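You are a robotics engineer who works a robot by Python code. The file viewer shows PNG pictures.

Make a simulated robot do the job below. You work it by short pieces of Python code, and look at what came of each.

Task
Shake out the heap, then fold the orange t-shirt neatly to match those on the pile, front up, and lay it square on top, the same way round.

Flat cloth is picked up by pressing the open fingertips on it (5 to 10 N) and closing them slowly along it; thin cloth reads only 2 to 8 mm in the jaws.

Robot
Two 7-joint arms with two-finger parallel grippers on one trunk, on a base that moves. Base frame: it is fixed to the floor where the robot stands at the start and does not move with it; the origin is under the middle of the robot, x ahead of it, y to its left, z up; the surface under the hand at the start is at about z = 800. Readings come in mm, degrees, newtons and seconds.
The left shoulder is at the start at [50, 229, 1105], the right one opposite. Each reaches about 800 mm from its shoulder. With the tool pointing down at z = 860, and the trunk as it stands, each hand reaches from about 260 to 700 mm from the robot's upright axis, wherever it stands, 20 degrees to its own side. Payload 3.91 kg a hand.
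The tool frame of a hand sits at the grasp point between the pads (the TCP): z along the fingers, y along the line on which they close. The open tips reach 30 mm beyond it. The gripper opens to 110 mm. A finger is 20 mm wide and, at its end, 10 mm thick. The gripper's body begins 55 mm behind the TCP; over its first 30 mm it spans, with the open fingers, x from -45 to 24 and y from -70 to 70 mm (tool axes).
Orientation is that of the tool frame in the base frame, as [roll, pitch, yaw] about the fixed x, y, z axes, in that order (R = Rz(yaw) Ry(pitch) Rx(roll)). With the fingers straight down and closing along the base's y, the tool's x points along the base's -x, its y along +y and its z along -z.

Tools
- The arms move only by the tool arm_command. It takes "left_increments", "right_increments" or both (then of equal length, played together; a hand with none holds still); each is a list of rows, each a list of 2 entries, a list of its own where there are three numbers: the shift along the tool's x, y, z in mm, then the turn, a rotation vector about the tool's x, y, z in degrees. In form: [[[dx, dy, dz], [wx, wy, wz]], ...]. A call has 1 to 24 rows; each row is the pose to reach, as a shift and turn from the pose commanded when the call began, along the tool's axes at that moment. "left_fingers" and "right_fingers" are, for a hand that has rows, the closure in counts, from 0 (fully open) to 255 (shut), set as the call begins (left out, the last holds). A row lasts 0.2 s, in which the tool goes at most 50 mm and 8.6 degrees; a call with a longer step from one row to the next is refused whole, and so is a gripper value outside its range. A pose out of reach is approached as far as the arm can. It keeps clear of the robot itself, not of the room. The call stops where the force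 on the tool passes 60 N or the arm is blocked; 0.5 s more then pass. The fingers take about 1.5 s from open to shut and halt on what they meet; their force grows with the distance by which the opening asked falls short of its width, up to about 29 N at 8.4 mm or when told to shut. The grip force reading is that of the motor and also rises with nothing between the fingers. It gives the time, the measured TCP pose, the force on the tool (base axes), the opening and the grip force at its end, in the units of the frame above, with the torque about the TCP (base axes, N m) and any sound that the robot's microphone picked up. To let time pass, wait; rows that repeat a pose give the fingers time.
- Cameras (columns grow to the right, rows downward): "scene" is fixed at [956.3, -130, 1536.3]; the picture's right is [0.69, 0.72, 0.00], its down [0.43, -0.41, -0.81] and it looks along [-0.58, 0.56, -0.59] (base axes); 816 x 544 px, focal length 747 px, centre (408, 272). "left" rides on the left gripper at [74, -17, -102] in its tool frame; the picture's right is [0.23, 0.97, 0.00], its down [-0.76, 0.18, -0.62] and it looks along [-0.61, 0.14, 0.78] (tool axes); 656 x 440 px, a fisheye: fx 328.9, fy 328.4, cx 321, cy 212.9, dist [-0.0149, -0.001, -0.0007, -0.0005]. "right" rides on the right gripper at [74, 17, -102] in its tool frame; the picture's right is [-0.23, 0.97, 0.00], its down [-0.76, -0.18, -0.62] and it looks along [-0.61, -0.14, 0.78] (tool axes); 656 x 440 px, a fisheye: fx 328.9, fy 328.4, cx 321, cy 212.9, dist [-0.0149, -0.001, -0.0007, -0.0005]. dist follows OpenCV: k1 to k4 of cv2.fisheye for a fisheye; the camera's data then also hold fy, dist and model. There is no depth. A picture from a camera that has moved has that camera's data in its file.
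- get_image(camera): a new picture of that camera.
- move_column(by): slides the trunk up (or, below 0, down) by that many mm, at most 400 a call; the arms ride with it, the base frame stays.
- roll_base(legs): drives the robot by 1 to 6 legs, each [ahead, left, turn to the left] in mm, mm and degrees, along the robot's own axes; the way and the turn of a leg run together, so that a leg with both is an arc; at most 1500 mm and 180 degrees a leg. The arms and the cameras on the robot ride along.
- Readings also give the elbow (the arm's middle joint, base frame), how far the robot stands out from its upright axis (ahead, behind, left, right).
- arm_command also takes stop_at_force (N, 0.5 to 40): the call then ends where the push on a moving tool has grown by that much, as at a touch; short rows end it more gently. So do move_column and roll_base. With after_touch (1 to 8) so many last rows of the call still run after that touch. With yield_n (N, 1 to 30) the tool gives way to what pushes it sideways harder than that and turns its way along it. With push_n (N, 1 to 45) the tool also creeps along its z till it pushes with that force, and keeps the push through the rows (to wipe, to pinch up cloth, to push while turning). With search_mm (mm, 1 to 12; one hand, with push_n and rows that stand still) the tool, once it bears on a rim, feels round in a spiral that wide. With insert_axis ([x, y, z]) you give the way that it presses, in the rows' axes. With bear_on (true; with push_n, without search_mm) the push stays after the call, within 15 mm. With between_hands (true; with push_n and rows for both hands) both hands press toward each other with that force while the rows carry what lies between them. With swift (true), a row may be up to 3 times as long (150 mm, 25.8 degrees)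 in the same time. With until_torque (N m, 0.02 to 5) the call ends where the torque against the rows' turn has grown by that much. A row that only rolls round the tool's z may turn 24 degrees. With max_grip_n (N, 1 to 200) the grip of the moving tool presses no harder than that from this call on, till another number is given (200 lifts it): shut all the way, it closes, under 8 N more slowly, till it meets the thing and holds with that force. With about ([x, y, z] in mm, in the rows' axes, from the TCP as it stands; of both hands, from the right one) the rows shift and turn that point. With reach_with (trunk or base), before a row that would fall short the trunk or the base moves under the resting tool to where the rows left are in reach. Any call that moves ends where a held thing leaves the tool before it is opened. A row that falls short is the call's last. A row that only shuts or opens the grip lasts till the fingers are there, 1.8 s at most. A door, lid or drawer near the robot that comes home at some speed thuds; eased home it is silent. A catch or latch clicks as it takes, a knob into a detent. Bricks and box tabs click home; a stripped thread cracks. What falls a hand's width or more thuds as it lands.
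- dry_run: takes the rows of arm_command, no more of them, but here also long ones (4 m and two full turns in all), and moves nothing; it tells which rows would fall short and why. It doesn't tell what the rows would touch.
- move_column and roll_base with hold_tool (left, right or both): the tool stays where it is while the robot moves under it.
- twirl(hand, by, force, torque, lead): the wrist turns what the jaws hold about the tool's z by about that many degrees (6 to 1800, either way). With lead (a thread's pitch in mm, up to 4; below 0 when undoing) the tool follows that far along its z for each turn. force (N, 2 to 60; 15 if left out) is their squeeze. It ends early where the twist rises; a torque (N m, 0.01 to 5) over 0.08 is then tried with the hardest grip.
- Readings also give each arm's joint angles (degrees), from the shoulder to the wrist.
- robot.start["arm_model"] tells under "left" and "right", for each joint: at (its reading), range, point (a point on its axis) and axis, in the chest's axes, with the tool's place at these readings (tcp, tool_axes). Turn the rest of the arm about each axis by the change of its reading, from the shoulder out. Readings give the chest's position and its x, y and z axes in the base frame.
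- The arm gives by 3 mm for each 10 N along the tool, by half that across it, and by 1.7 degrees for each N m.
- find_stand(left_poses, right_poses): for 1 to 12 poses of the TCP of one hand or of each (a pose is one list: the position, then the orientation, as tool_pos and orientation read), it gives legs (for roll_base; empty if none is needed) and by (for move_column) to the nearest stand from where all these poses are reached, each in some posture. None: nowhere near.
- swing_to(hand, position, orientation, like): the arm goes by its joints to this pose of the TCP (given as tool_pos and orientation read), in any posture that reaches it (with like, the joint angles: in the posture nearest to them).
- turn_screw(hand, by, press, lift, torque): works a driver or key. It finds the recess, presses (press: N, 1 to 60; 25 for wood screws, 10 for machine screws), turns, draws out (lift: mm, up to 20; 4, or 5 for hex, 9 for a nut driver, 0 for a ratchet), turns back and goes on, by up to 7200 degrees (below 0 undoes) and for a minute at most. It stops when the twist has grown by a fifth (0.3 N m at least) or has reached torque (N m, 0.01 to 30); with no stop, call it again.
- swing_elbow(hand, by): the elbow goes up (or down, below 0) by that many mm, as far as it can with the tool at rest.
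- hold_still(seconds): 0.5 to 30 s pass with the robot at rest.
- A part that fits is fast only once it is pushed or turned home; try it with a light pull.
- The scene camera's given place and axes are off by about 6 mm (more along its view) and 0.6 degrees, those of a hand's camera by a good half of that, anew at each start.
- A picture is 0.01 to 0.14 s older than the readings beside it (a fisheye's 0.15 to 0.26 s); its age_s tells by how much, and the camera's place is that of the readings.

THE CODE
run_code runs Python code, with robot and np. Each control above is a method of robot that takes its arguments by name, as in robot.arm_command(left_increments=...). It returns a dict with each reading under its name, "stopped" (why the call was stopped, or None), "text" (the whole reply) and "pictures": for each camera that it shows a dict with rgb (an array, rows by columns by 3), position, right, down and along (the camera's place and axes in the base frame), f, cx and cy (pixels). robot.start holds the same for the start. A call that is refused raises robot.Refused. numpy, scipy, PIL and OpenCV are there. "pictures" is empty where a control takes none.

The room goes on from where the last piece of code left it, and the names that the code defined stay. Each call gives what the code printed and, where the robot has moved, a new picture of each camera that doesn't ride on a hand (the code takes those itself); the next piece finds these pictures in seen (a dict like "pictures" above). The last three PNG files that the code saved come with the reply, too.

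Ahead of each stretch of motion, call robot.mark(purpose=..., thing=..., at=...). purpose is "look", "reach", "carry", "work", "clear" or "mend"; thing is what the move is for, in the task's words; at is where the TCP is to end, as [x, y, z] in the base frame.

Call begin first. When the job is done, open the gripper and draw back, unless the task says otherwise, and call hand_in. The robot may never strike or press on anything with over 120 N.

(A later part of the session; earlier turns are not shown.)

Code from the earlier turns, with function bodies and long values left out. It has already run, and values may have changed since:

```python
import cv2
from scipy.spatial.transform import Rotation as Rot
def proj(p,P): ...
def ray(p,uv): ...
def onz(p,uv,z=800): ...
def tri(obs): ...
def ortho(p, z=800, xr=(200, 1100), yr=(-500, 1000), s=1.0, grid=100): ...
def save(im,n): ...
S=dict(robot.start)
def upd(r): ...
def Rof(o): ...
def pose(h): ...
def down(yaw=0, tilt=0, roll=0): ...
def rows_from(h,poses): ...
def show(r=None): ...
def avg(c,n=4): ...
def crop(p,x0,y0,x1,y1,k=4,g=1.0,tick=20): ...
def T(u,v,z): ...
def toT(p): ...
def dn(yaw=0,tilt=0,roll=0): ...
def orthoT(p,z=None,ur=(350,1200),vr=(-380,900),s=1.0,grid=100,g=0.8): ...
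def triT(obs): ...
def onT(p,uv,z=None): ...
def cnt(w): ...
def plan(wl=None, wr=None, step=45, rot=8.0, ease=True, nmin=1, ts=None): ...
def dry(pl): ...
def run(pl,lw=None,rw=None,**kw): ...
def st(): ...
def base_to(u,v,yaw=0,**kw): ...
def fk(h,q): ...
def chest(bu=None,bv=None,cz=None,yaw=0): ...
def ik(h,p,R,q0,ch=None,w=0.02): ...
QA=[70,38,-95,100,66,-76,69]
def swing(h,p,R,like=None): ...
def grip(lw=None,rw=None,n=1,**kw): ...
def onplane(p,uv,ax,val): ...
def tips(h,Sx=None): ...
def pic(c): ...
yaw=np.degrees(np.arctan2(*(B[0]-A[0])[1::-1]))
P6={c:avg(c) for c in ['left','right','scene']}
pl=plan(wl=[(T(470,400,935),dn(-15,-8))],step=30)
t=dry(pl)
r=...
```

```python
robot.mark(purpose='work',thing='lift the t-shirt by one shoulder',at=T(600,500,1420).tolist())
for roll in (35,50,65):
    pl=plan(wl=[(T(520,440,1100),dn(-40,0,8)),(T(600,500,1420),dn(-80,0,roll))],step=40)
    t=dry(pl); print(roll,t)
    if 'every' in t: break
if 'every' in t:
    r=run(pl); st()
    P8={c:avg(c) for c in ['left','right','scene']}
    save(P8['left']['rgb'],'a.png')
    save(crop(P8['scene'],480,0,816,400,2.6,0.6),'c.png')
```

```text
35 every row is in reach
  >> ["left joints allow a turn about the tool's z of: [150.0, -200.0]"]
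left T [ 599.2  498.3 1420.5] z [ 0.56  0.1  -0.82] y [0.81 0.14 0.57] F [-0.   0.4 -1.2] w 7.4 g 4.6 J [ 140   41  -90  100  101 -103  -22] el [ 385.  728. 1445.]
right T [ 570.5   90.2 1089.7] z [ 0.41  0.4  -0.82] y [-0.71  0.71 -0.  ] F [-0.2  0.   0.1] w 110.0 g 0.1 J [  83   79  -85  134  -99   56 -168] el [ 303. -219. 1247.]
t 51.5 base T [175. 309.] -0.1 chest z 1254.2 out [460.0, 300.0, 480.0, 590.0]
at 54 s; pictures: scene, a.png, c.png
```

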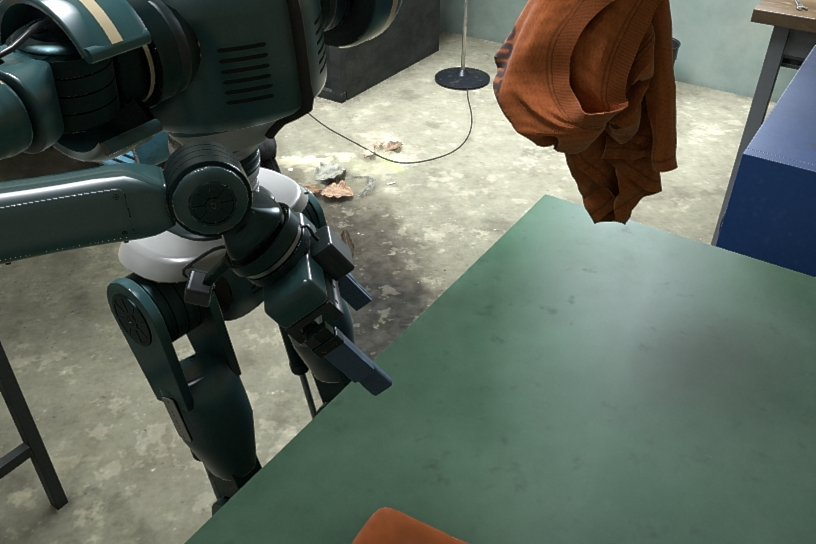

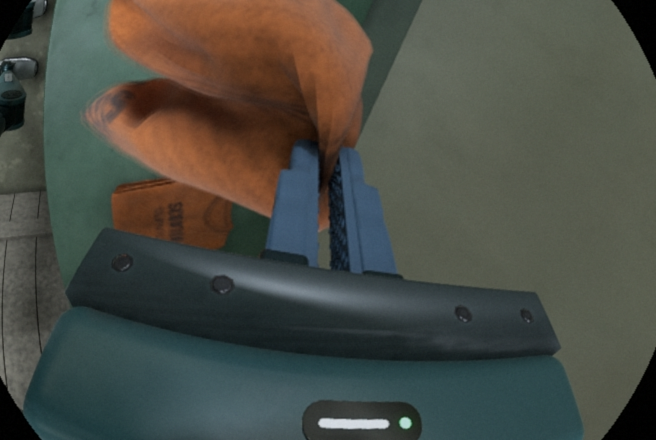

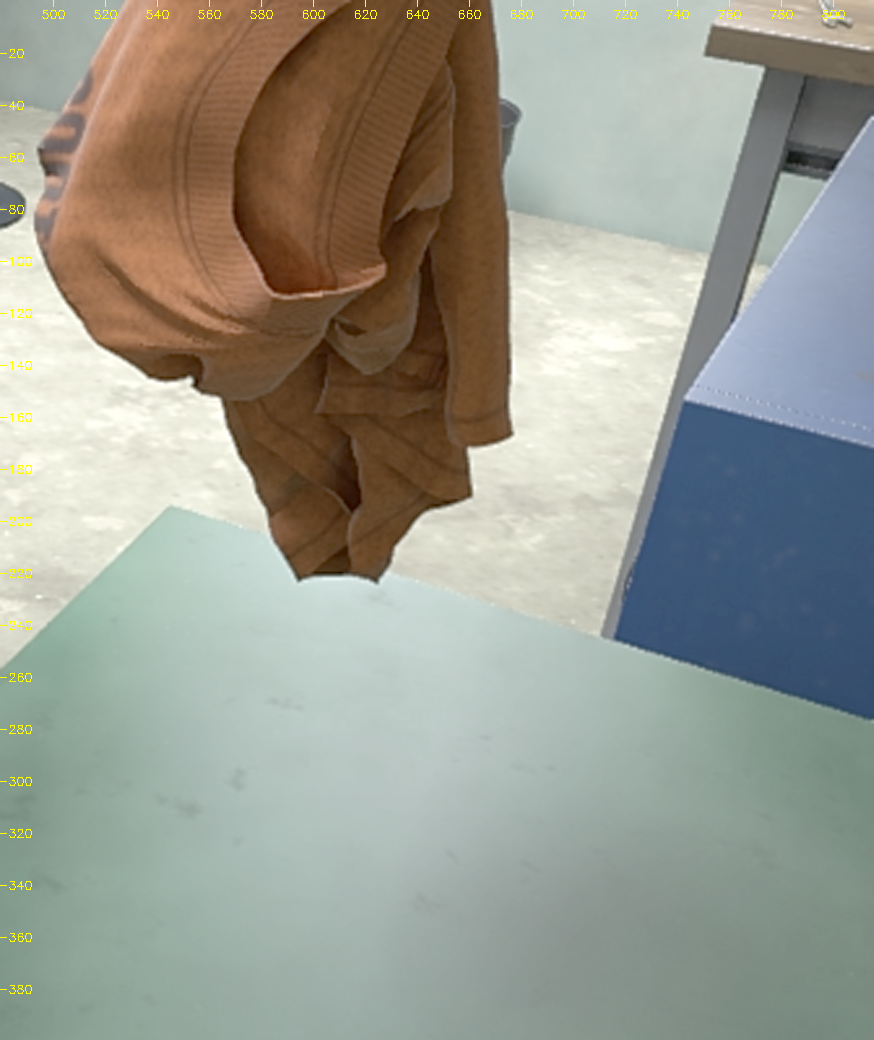

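```python
robot.mark(purpose='work',thing='shake out the t-shirt',at=T(600,500,1420).tolist())
p0,R0=pose('left')
seq=[-130,10,-130,10,-130,0,0]
r=run({'left':[(p0+np.array([0,0,d]),R0) for d in seq]},swift=True); st()
P8={c:avg(c,1) for c in ['left','right','scene']}
save(P8['left']['rgb'],'a.png')
save(crop(P8['scene'],480,0,816,400,2.6,0.6),'c.png')
```

```text
>> ["left joints allow a turn about the tool's z of: [150.0, -200.0]"]
left T [ 599.4  499.6 1419.9] z [ 0.57  0.1  -0.82] y [0.81 0.14 0.58] F [-0.3  0.3 -1.3] w 4.0 g 29.3 J [ 140   41  -90  100  101 -103  -22] el [ 384.  728. 1444.]
right T [ 570.4   90.4 1089.8] z [ 0.41  0.4  -0.82] y [-0.71  0.71 -0.  ] F [0.  0.1 0.3] w 110.0 g 0.1 J [  84   79  -85  134  -98   56 -168] el [ 303. -219. 1246.]
t 57.2 base T [175. 309.] -0.1 chest z 1253.4 out [460.0, 300.0, 480.0, 590.0]
at 58 s; pictures: scene, a.png, c.png
```

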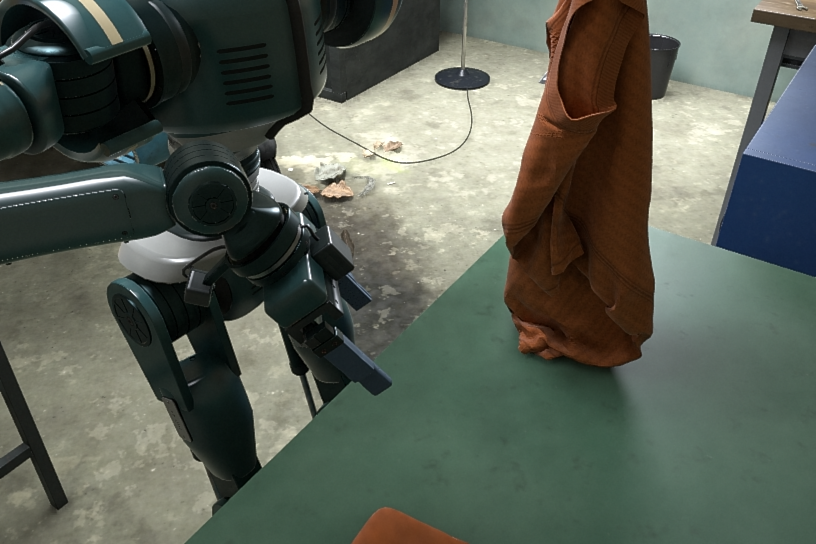

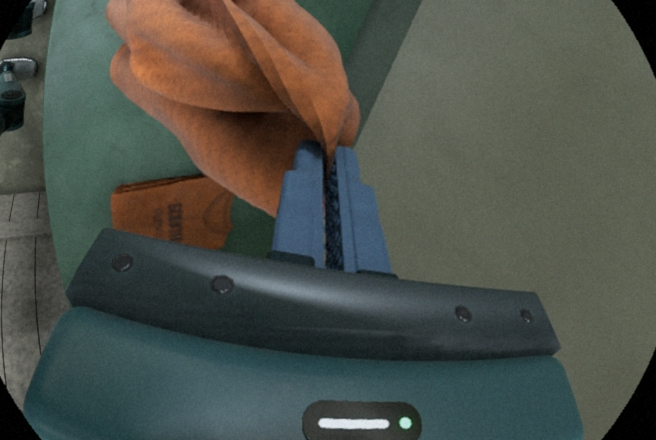

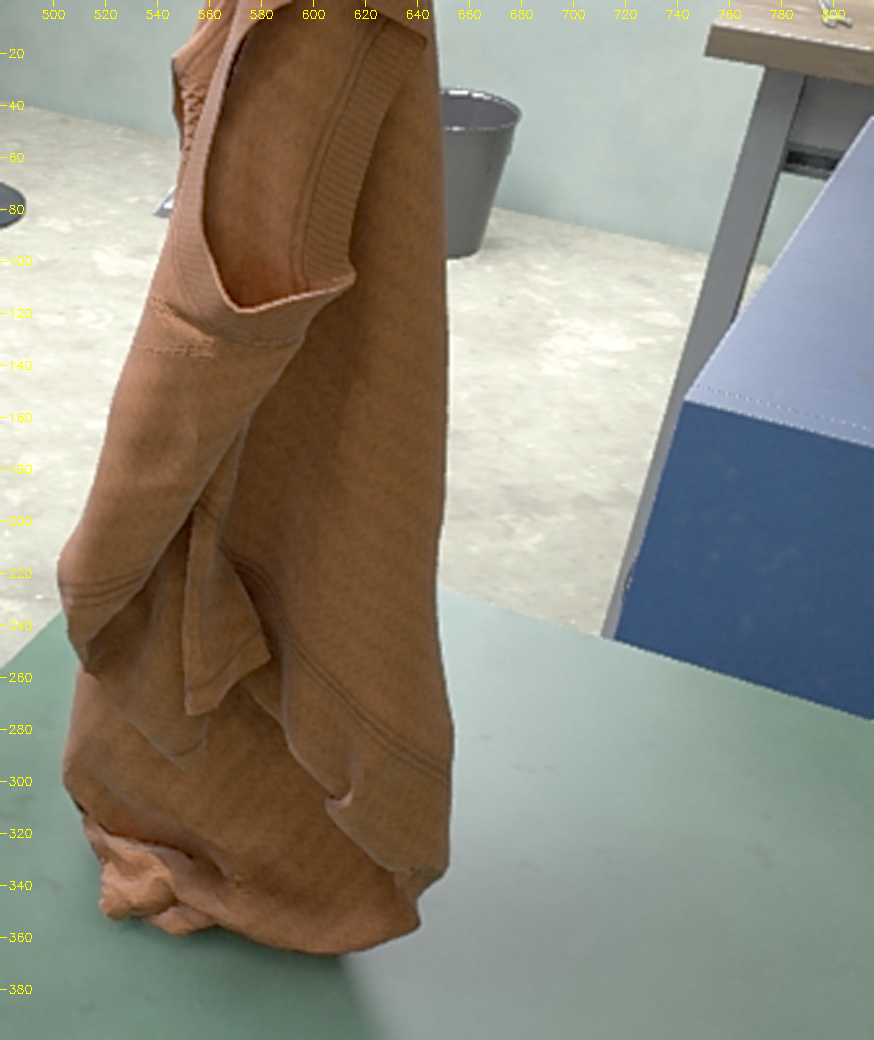

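```python
P8={c:avg(c,3) for c in ['scene']}
p=P8['scene']
for uv in [(590,130),(558,195),(565,265),(505,228)]:
    print(uv,[onplane(p,uv,1,v) for v in(380,430,480)])
save(crop(p,480,90,680,330,5,0.55,10),'c.png')
for pos,R in [(T(600,180,1040),dn(90,80)),(T(640,200,1040),dn(90,80)),(T(620,200,1080),dn(80,70)),(T(590,420,1060),dn(90,80))]:
    q,e,el=ik('right',pos,R,QA); print(np.round(q),round(e,1),np.round(toT(el)))
    q,e,el=ik('right',pos,R,S['right_joint angles']); print('  B',np.round(q),round(e,1),np.round(toT(el)))
```

```text
(590, 130) [array([ 660.,  380., 1198.]), array([ 643.,  430., 1174.]), array([ 625.,  480., 1150.])]
(558, 195) [array([ 635.,  380., 1111.]), array([ 616.,  430., 1081.]), array([ 596.,  480., 1051.])]
(565, 265) [array([ 655.,  380., 1022.]), array([637., 430., 986.]), array([620., 480., 949.])]
(505, 228) [array([ 573.,  380., 1045.]), array([ 549.,  430., 1010.]), array([525., 480., 975.])]
[ 22.  45. -29. 100. 125. -64. -78.] 0.1 [ 327. -132. 1052.]
  B [  98.   53. -136.  100. -157.  -49. -135.] 0.0 [ 424. -157. 1265.]
[ 31.  40. -35.  91. 124. -65. -78.] 0.0 [ 366. -109. 1052.]
  B [  96.   46. -133.   91. -154.  -52. -133.] 0.0 [ 454. -129. 1262.]
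[ 29.  48. -32. 110. 108. -55. -52.] 0.0 [ 348. -140. 1073.]
  B [ 113.   51. -142.  110. -153.  -30. -127.] 0.1 [ 419. -153. 1318.]
[ 38.  19. -54.  99.  96. -42. -52.] 0.0 [ 419.   -5. 1026.]
  B [  87.   24. -116.   99. -135.  -19. -147.] 0.0 [ 517.  -26. 1227.]
at 58 s; pictures: c.png
```

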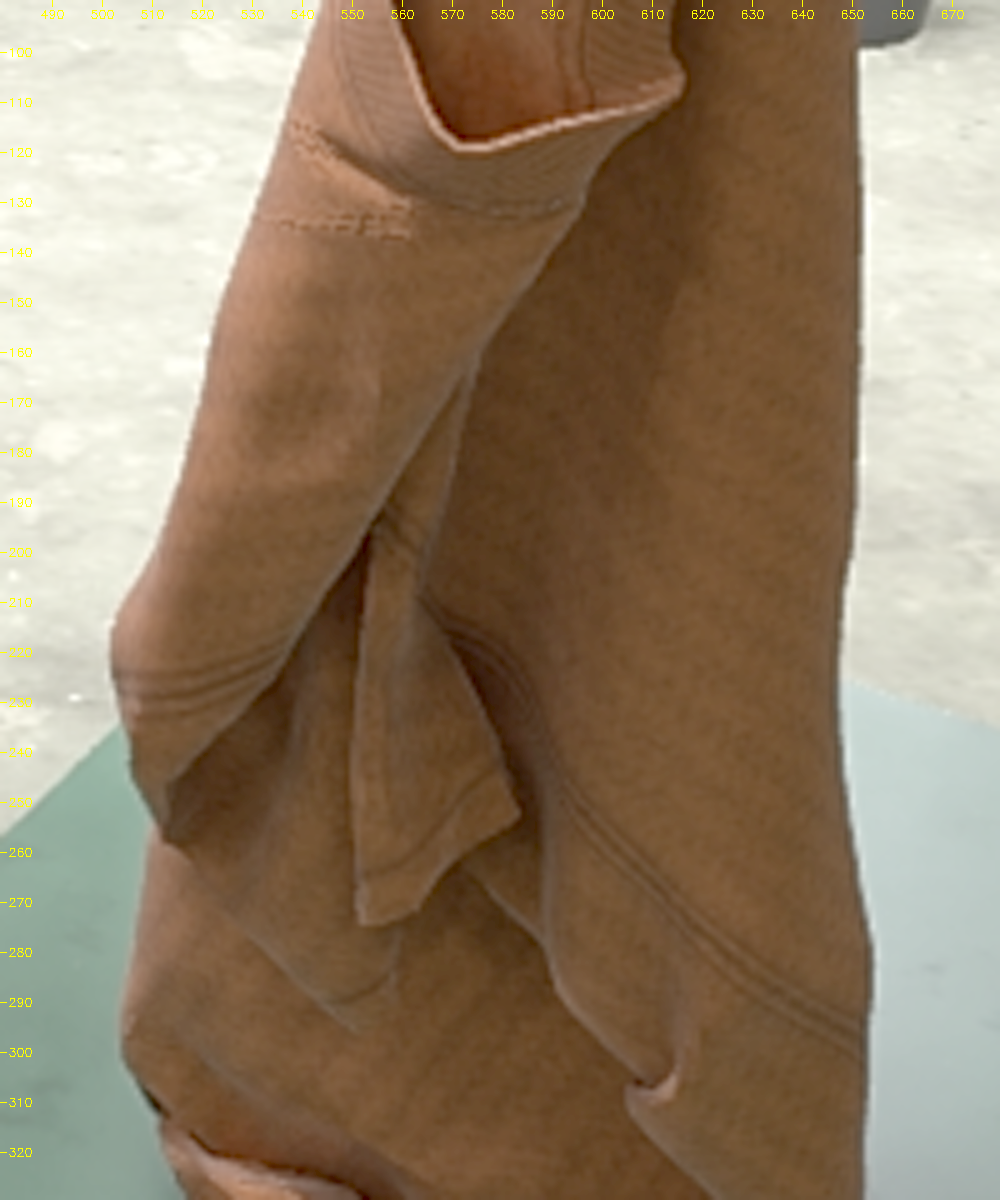

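```python
robot.mark(purpose='reach',thing='the other shoulder of the t-shirt',at=T(620,430,1085).tolist())
pos,R=T(650,250,1065),dn(92,72)
pl=plan(wr=[(T(615,160,1075),dn(55,62)),(pos,R)])
t=dry(pl); print(t)
if 'every' in t: r=run(pl,rw=60)
else: r=swing('right',pos,R,like=[98,45,-130,100,-150,-45,-135])
st()
P9={c:avg(c,3) for c in ['right','scene']}
save(cv2.resize((255*(P9['right']['rgb'][::-1,::-1]/255.)**0.6).astype(np.uint8),None,fx=2,fy=2,interpolation=cv2.INTER_CUBIC),'a.png')
save(crop(P9['scene'],480,90,680,330,4,0.55,10),'c.png')
```

```text
every row is in reach
  >> ["right joints allow a turn about the tool's z of: [300.0, -50.0]"]
left T [ 599.2  498.9 1419.7] z [ 0.57  0.1  -0.82] y [0.8  0.14 0.58] F [-0.2 -0.2 -1.2] w 4.0 g 28.8 J [ 140   41  -90  101  101 -103  -22] el [ 385.  728. 1445.]
right T [ 649.3  250.8 1064.7] z [-0.04  0.95 -0.31] y [-1.   -0.04  0.  ] F [-0.1  0.   0.6] w 59.8 g 0.0 J [ 109   32 -145   93 -143  -47 -133] el [ 485.  -73. 1326.]
t 60.9 base T [175. 309.] -0.1 chest z 1254.1 out [530.0, 300.0, 480.0, 460.0]
at 61 s; pictures: scene, a.png, c.png
```

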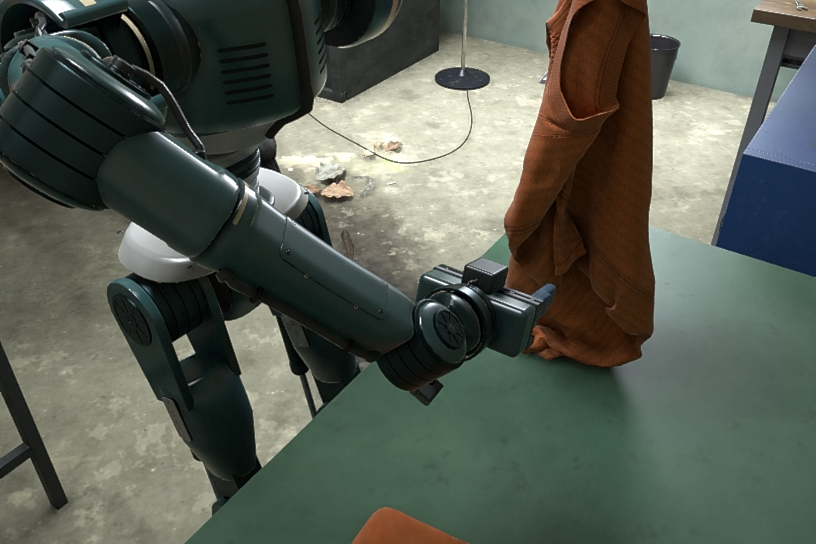

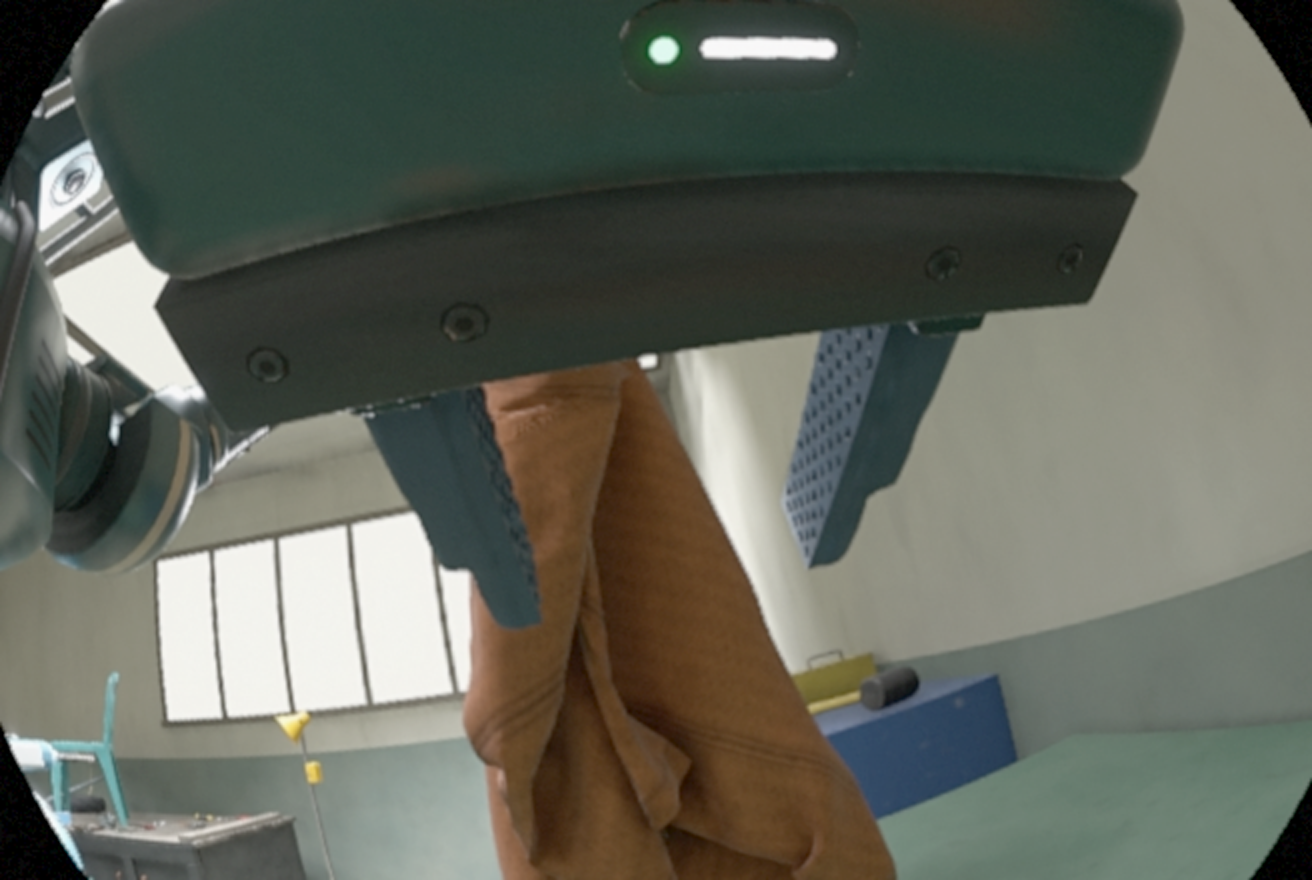

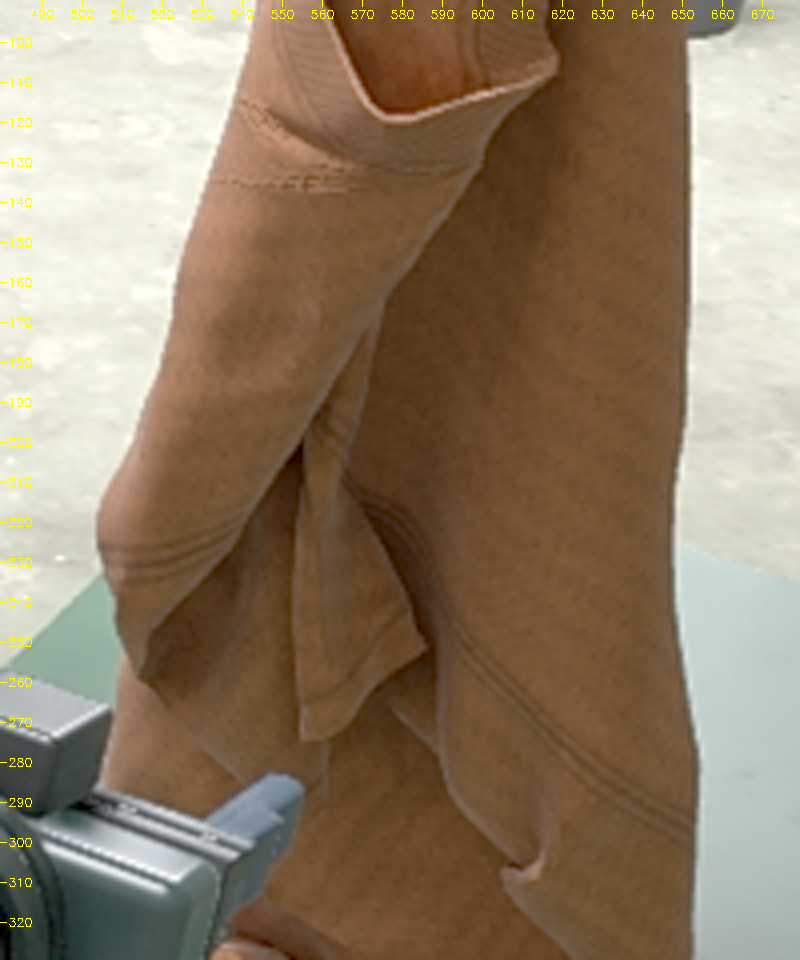

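```python
def fl(u,v): return (655.5-u/2,439.5-v/2)
s_,r_=P9['scene'],P9['right']
print('seam',triT([(s_,(561,197)),(r_,fl(590,607))]))
print('tip1',triT([(s_,(585,252)),(r_,fl(690,765))]))
print('tip2',triT([(s_,(556,274)),(r_,fl(660,828))]))
print('front arm seam',triT([(s_,(540,224)),(r_,fl(562,680))]))
print('front low',triT([(s_,(514,259)),(r_,fl(535,862))]))
print('neck',triT([(s_,(599,130)),(r_,fl(620,385))]))
print('join',triT([(s_,(574,168)),(r_,fl(592,535))]))
print('back seam',triT([(s_,(567,213)),(r_,fl(627,705))]))
print('back',triT([(s_,(606,307)),(r_,fl(797,872))]))
r2=avg('right',10)
save(crop(r2,290,10,430,200,6,0.55,10)[::-1,::-1],'a.png')
```

```text
seam (array([ 615.5,  445.6, 1069.6]), array([1.5, 2. ]))
tip1 (array([646.5, 477.1, 981. ]), array([1.4, 1.8]))
tip2 (array([624.9, 440.1, 958.7]), array([1.4, 2. ]))
front arm seam (array([ 599.1,  425.5, 1036.1]), array([0.2, 0.4]))
front low (array([559.7, 451.8, 949.9]), array([2.5, 3.7]))
neck (array([ 653.1,  432.4, 1175. ]), array([0.6, 0.7]))
join (array([ 622.9,  456.3, 1107.3]), array([1.6, 2. ]))
back seam (array([ 616.4,  485.8, 1021.9]), array([5.9, 7.3]))
back (array([687.7, 475.8, 907.5]), array([1.3, 1.7]))
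at 61 s; pictures: a.png
```

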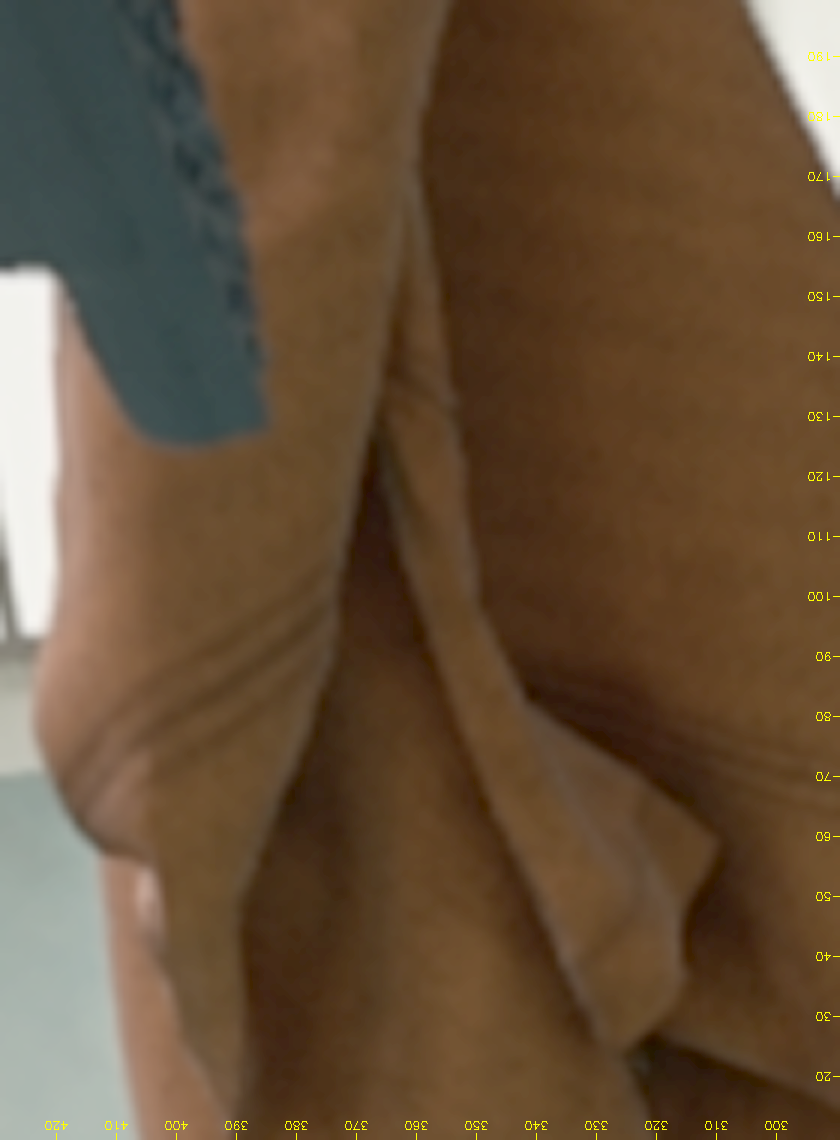

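```python
def rz(a): return Rot.from_euler('z',a,degrees=True)
Rg=dn(108,86)*rz(180)
zt=toT(Rg.apply([0,0,1])); print(zt)
G=np.array([630,443,1064.])
pre=G-75*zt
pl=plan(wr=[(T(655,300,1066),dn(98,77)*rz(60)),(T(656,345,1068),dn(103,82)*rz(120)),(T(*pre),Rg)],rot=8.1)
t=dry(pl); print(len(pl['right']),t)
if 'every' in t:
    r=run(pl,rw=34); st()
    P10={c:avg(c,4) for c in ['right','scene']}
    save(crop(P10['right'],200,0,460,260,4,0.55),'a.png')
    save(crop(P10['scene'],480,90,680,330,4,0.55,10),'c.png')
```

```text
[-0.30826424  0.94873979 -0.06975647]
22 every row is in reach
  >> ["right joints allow a turn about the tool's z of: [120.0, -230.0]"]
left T [ 599.2  499.  1419.6] z [ 0.57  0.1  -0.82] y [0.8  0.14 0.58] F [-0.4  0.2 -1.2] w 4.0 g 28.4 J [ 140   41  -90  101  101 -103  -22] el [ 385.  728. 1445.]
right T [ 654.   370.8 1069.8] z [-0.31  0.95 -0.07] y [0.95 0.31 0.  ] F [-0.3 -0.3  0.7] w 33.7 g 0.0 J [  95   11 -137   68 -138  -67   48] el [ 533.   36. 1267.]
t 65.7 base T [175. 309.] -0.1 chest z 1253.9 out [590.0, 300.0, 480.0, 350.0]
at 66 s; pictures: scene, a.png, c.png
```

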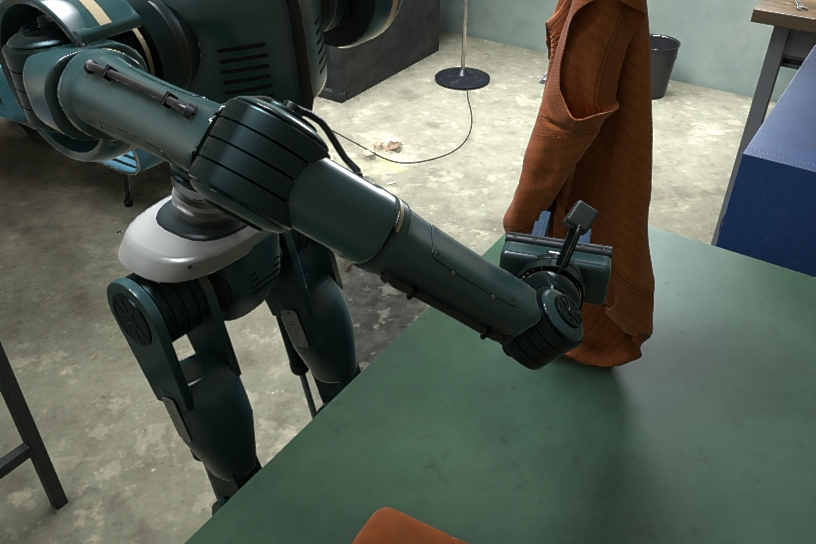

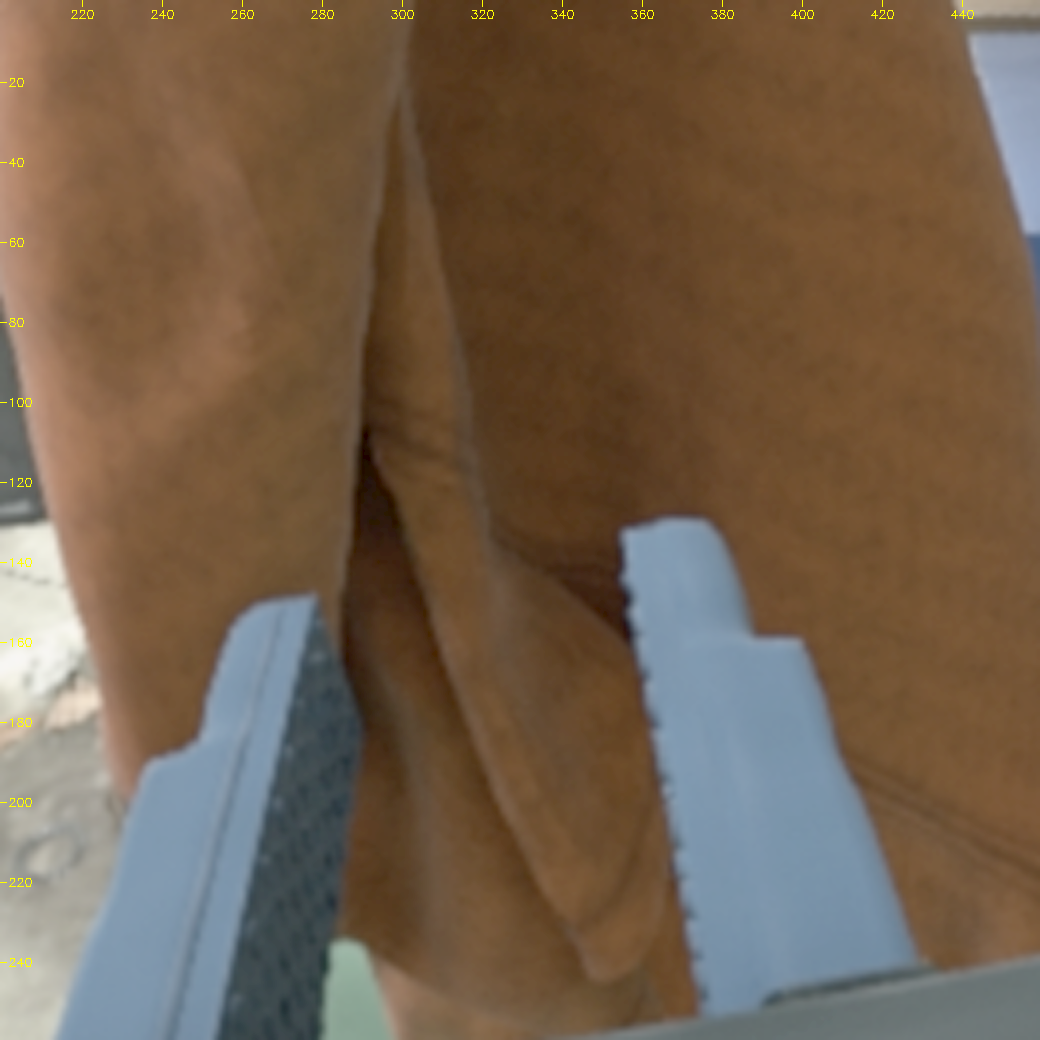

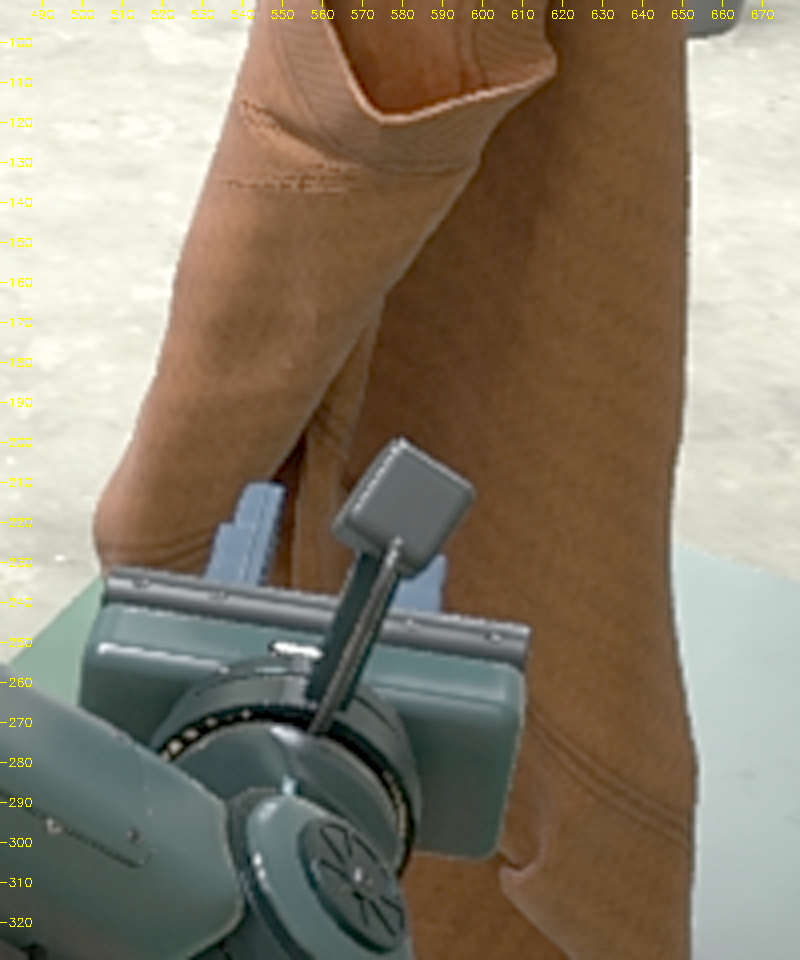

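```python
def intool(h,X):
    p,R=pose(h); return np.round(R.inv().apply(T(*X)-p),1)
a,b,c=P9['right'],P10['right'],P10['scene']
for n,obs in [('seam mid',[(a,(360.5,134)),(b,(305,111)),(c,(561,197))]),
              ('seam left',[(a,(365,136)),(b,(292,106)),(c,(557,193))]),
              ('seam right',[(a,(354,130)),(b,(318,116)),(c,(566,201))]),
              ('join',[(a,(360,172)),(b,(300,18)),(c,(575,166))]),
              ('tip',[(a,(325.5,25.5)),(b,(350,244))]),
              ('bulge',[(a,(374,100)),(c,(540,224))])]:
    X,e=triT(obs); print(n,X,e,intool('right',X),triT(obs[:2]))
print([proj(b,t).round(1) for t in tips('right')])
p,R=pose('right')
for s in(-1,1):
    for x in (10,-10): print(s,x,proj(b,p+R.apply([x,s*33.7/2,30])).round(1))
```

```text
seam mid [ 615.2  451.4 1068.2] [1.3 4.2 2.9] [  4.6 -11.8  88.5] (array([ 616.3,  454.7, 1068.2]), array([0., 0.]))
seam left [ 609.6  450.9 1072. ] [3.4 3.3 2.9] [  8.5 -17.3  89.5] (array([ 610.9,  453.5, 1072. ]), array([1.9, 3. ]))
seam right [ 621.2  454.1 1063. ] [0.7 4.5 2.7] [-0.5 -5.3 89.6] (array([ 622.2,  457.4, 1062.9]), array([0.6, 1. ]))
join [ 623.1  462.7 1114.2] [ 5.6 17.9  5.5] [51.1 -0.7 93.6] (array([ 619.4,  487.2, 1118.2]), array([4.8, 8.2]))
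tip [627.  445.3 956.3] [0.8 1. ] [-107.7   -2.8   86.9] (array([627. , 445.3, 956.3]), array([0.8, 1. ]))
bulge [ 599.5  424.8 1036.5] [0.6 0.4] [-28.4 -35.1  70.4] (array([ 599.5,  424.8, 1036.5]), array([0.6, 0.4]))
[array([277.2, 172.5]), array([369.9, 154.2])]
-1 10 [281.3 152. ]
-1 -10 [293.2 187.6]
1 10 [355.3 136.8]
1 -10 [362.5 174.4]
at 66 s; pictures: none, as the robot has not moved
```

```python
p,R=pose('right')
W=[(p+R.apply(d),R) for d in ([-24,1,30],[-22,0,68],[-4,-3,83])]
robot.mark(purpose='reach',thing='the other shoulder of the t-shirt',at=W[-1][0].tolist())
pl=plan(wr=W,step=18)
t=dry(pl); print(t)
r=run(pl); st()
save(crop(pic('right'),150,0,500,260,3,0.55),'a.png')
```

```text
every row is in reach
  >> ["right joints allow a turn about the tool's z of: [130.0, -230.0]"]
left T [ 599.2  499.  1419.6] z [ 0.57  0.1  -0.82] y [0.8  0.14 0.58] F [-0.1 -0.2 -1.4] w 4.0 g 28.7 J [ 140   41  -90  100  101 -103  -22] el [ 385.  728. 1445.]
right T [ 625.8  449.4 1059.4] z [-0.31  0.95 -0.07] y [0.95 0.31 0.01] F [-0.2 -0.2  0.8] w 33.7 g 0.0 J [  92    3 -134   68 -135  -58   46] el [ 536.   79. 1254.]
t 67.9 base T [175. 309.] -0.1 chest z 1253.9 out [560.0, 300.0, 480.0, 300.0]
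at 69 s; pictures: scene, a.png
```

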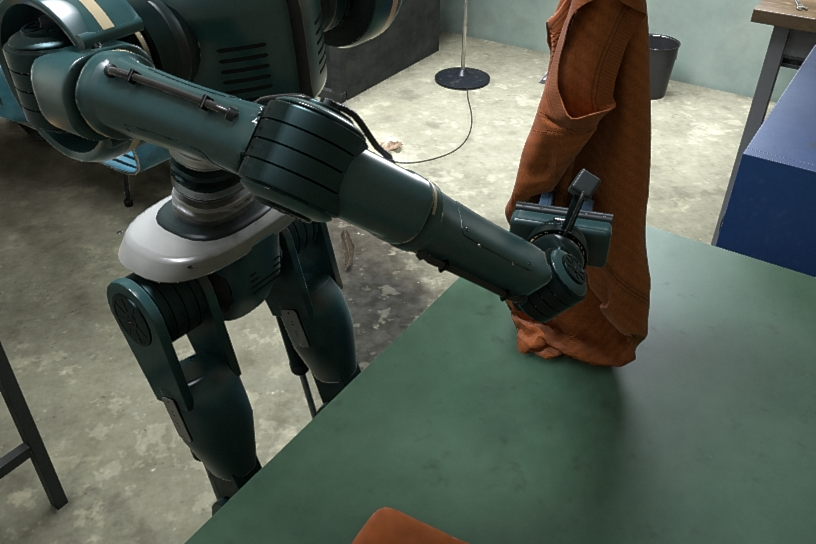

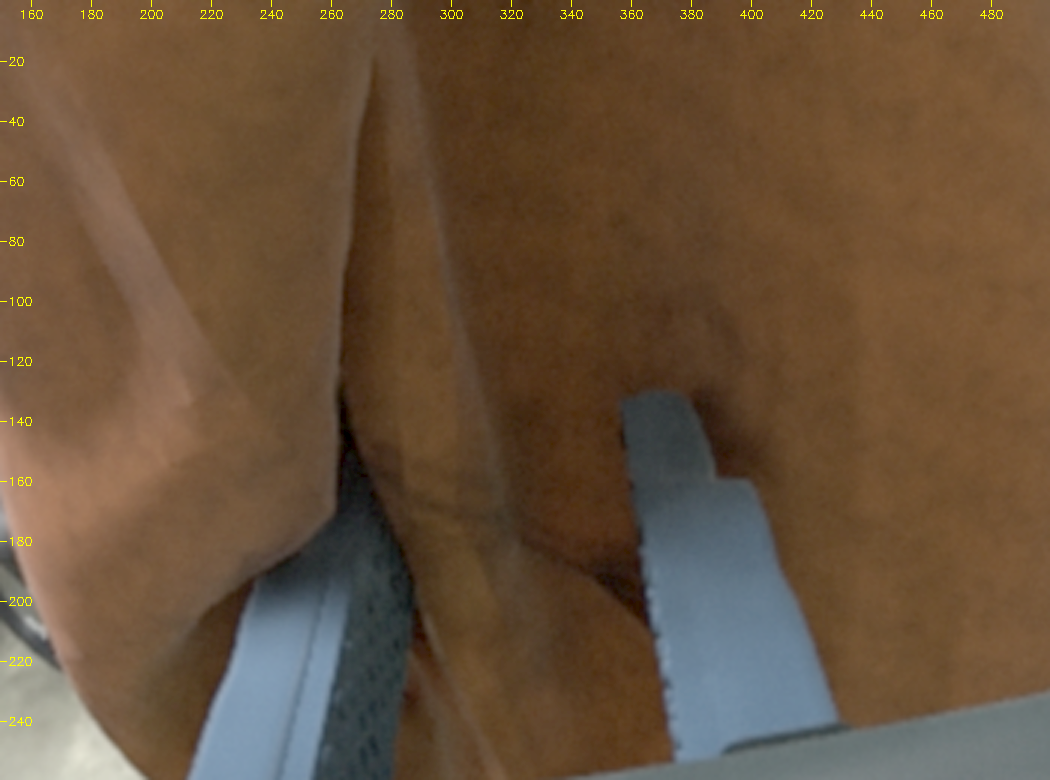

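```python
r=grip(rw=0); st()
save(crop(pic('right'),150,0,500,260,2,0.55),'a.png')
robot.mark(purpose='work',thing='spread the t-shirt by both shoulders',at=T(630,235,1490).tolist())
pl=plan(wl=[(T(605,520,1440),dn(-82,0,40)),(T(620,555,1470),dn(-86,0,48)),(T(630,570,1490),dn(-90,0,55))],
        wr=[(T(625,340,1160),dn(-78,-60,12)),(T(628,255,1330),dn(-85,-28,35)),(T(630,235,1490),dn(-90,0,55))],step=40)
t=dry(pl); print(t)
for (a,Ra),(b,Rb) in zip(pl['left'],pl['right']): print(round(np.linalg.norm(a+Ra.apply([0,0,25])-b-Rb.apply([0,0,25]))),end=' ')
print(np.degrees((pose('right')[1].inv()*dn(-78,-60,12)).magnitude()))
```

```text
left T [ 599.3  499.1 1419.6] z [ 0.57  0.1  -0.82] y [0.8  0.14 0.58] F [-0.2 -0.2 -1.5] w 4.0 g 28.9 J [ 140   41  -90  100  101 -103  -22] el [ 385.  728. 1445.]
right T [ 626.   449.6 1059.4] z [-0.31  0.95 -0.07] y [0.95 0.31 0.01] F [-0.4 -0.3  0.7] w 2.5 g 29.3 J [  92    3 -134   68 -135  -58   46] el [ 536.   79. 1254.]
t 69.5 base T [175. 309.] -0.1 chest z 1253.9 out [560.0, 300.0, 480.0, 300.0]
right hand would fall short: row 8, 9, 10, 11, 12, 13, 14, 15 (row 8: joint 3, 5 at its end (1 is at the shoulder); short by 36.0 mm and 8.0 degrees; another posture of the arm reaches the last pose; with reach_with the robot looks for a place from which the rows are in reach)
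337 328 322 318 315 314 316 319 321 321 322 325 329 333 335 29.658550067834074
at 71 s; pictures: scene, a.png
```

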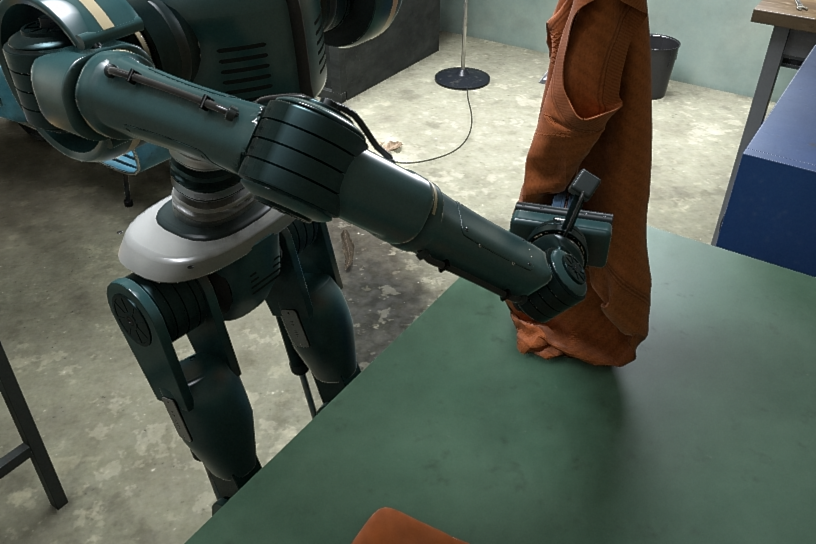

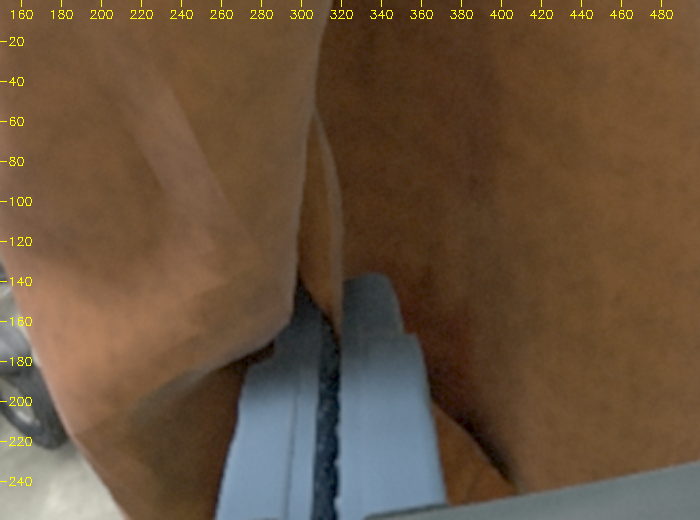

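```python
def fkw(h,q,ch=None):
    c,C=ch or chest(); a,B,_=fk(h,q); return C@a+c,Rot.from_matrix(C@B)
q0=np.array(S['right_joint angles'])
for roll in (40,55,70):
    q1,e,el=ik('right',T(630,235,1490),dn(-90,0,roll),[125,30,-80,95,-110,80,-20]); print(roll,np.round(q1),e,toT(el).round())
q1,e,el=ik('right',T(630,235,1490),dn(-90,0,55),[125,30,-80,95,-110,80,-20])
Ltip=pose('left')[0]+pose('left')[1].apply([0,0,25])
for s in np.linspace(0,1,11):
    q=q0+(q1-q0)*s; p,R=fkw('right',q); print(np.round(q),toT(p).round(),toT(R.apply([0,0,1])).round(2),round(np.linalg.norm(p+R.apply([0,0,25])-Ltip)))
W=[fkw('right',q0+(q1-q0)*s) for s in np.linspace(0,1,21)[1:]]
print(robot.dry_run(right_increments=rows_from('right',W))['text'])
```

```text
40 [141.  21. -86.  78. -81.  99. -31.] 0.01228637347959365 [ 411.   -8. 1487.]
55 [140.  25. -84.  92. -95.  94. -23.] 0.0062702032957116455 [ 412.  -32. 1475.]
70 [ 138.   29.  -84.  104. -110.   90.  -15.] 0.004104852866172404 [ 413.  -49. 1464.]
[  92.    3. -134.   68. -135.  -58.   46.] [ 626.  449. 1060.] [-0.31  0.95 -0.07] 342
[  97.    5. -129.   71. -131.  -43.   39.] [ 680.  461. 1102.] [-0.07  0.99 -0.13] 308
[ 102.    8. -124.   73. -127.  -28.   32.] [ 727.  461. 1150.] [ 0.16  0.97 -0.18] 280
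[ 107.   10. -119.   75. -123.  -12.   25.] [ 763.  450. 1201.] [ 0.37  0.91 -0.21] 260
[ 111.   12. -114.   78. -119.    3.   18.] [ 786.  431. 1252.] [ 0.54  0.81 -0.25] 246
[ 116.   14. -109.   80. -115.   18.   11.] [ 794.  406. 1302.] [ 0.67  0.68 -0.29] 236
[ 121.   16. -104.   83. -111.   33.    4.] [ 786.  376. 1349.] [ 0.76  0.55 -0.35] 230
[ 125.   19.  -99.   85. -107.   48.   -3.] [ 765.  344. 1391.] [ 0.81  0.41 -0.41] 227
[ 130.   21.  -94.   87. -103.   64.  -10.] [ 731.  310. 1429.] [ 0.84  0.27 -0.47] 232
[135.  23. -89.  90. -99.  79. -16.] [ 685.  274. 1462.] [ 0.84  0.14 -0.53] 248
[140.  25. -84.  92. -95.  94. -23.] [ 630.  235. 1490.] [ 0.82  0.   -0.57] 280
every row is in reach
at 71 s; pictures: scene
```

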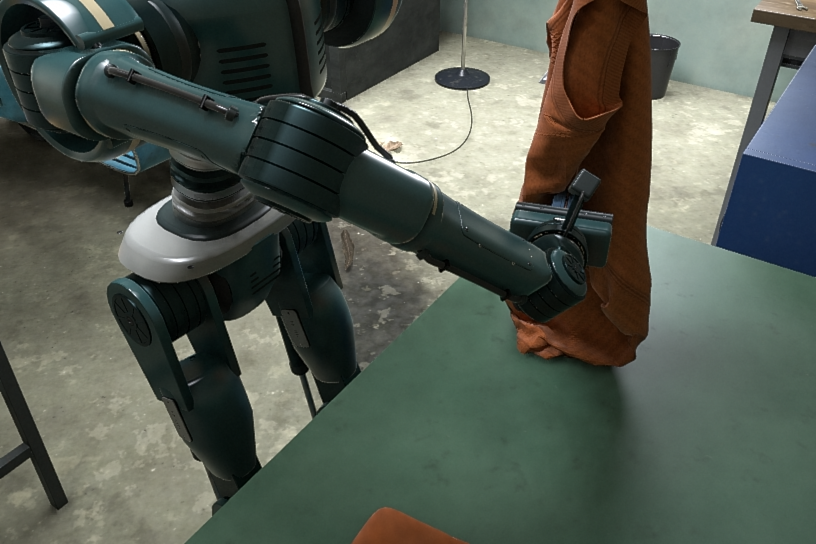

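```python
N=22
ss=np.linspace(0,1,N+1)[1:]
Wr=[fkw('right',q0+(q1-q0)*s) for s in ss]
pL,RL=pose('left'); pL1,RL1=T(630,570,1490),dn(-90,0,55)
Wl=[(pL+(pL1-pL)*s,Rot.from_rotvec((RL1*RL.inv()).as_rotvec()*s)*RL) for s in ss]
print([round(np.linalg.norm(a+Ra.apply([0,0,25])-b-Rb.apply([0,0,25]))) for (a,Ra),(b,Rb) in zip(Wl,Wr)])
pl={'left':Wl,'right':Wr}
t=dry(pl); print(t)
if 'every' in t:
    r=run(pl); st()
    save(pic('left')['rgb'],'a.png'); save(pic('right')['rgb'],'b.png')
```

```text
[330, 317, 306, 296, 287, 279, 272, 266, 262, 258, 255, 252, 251, 251, 253, 256, 262, 270, 282, 296, 314, 335]
every row is in reach
  >> ["left joints allow a turn about the tool's z of: [120.0, -210.0]", "right joints allow a turn about the tool's z of: [200.0, -140.0]"]
left T [ 629.7  569.3 1489.9] z [ 0.82 -0.   -0.57] y [0.57 0.   0.82] F [-0.2 -0.5 -0.4] w 4.0 g 29.3 J [141  53 -86 100  88 -91 -43] el [ 354.  775. 1414.]
right T [ 630.2  234.9 1490.2] z [ 0.82  0.   -0.57] y [ 0.57 -0.01  0.82] F [0.2 0.5 0.2] w 2.5 g 28.9 J [ 155   24 -104   92  -81   80  -24] el [ 354.  -28. 1516.]
t 76.1 base T [175. 309.] -0.1 chest z 1254.8 out [490.0, 300.0, 530.0, 400.0]
at 78 s; pictures: scene, a.png, b.png
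```

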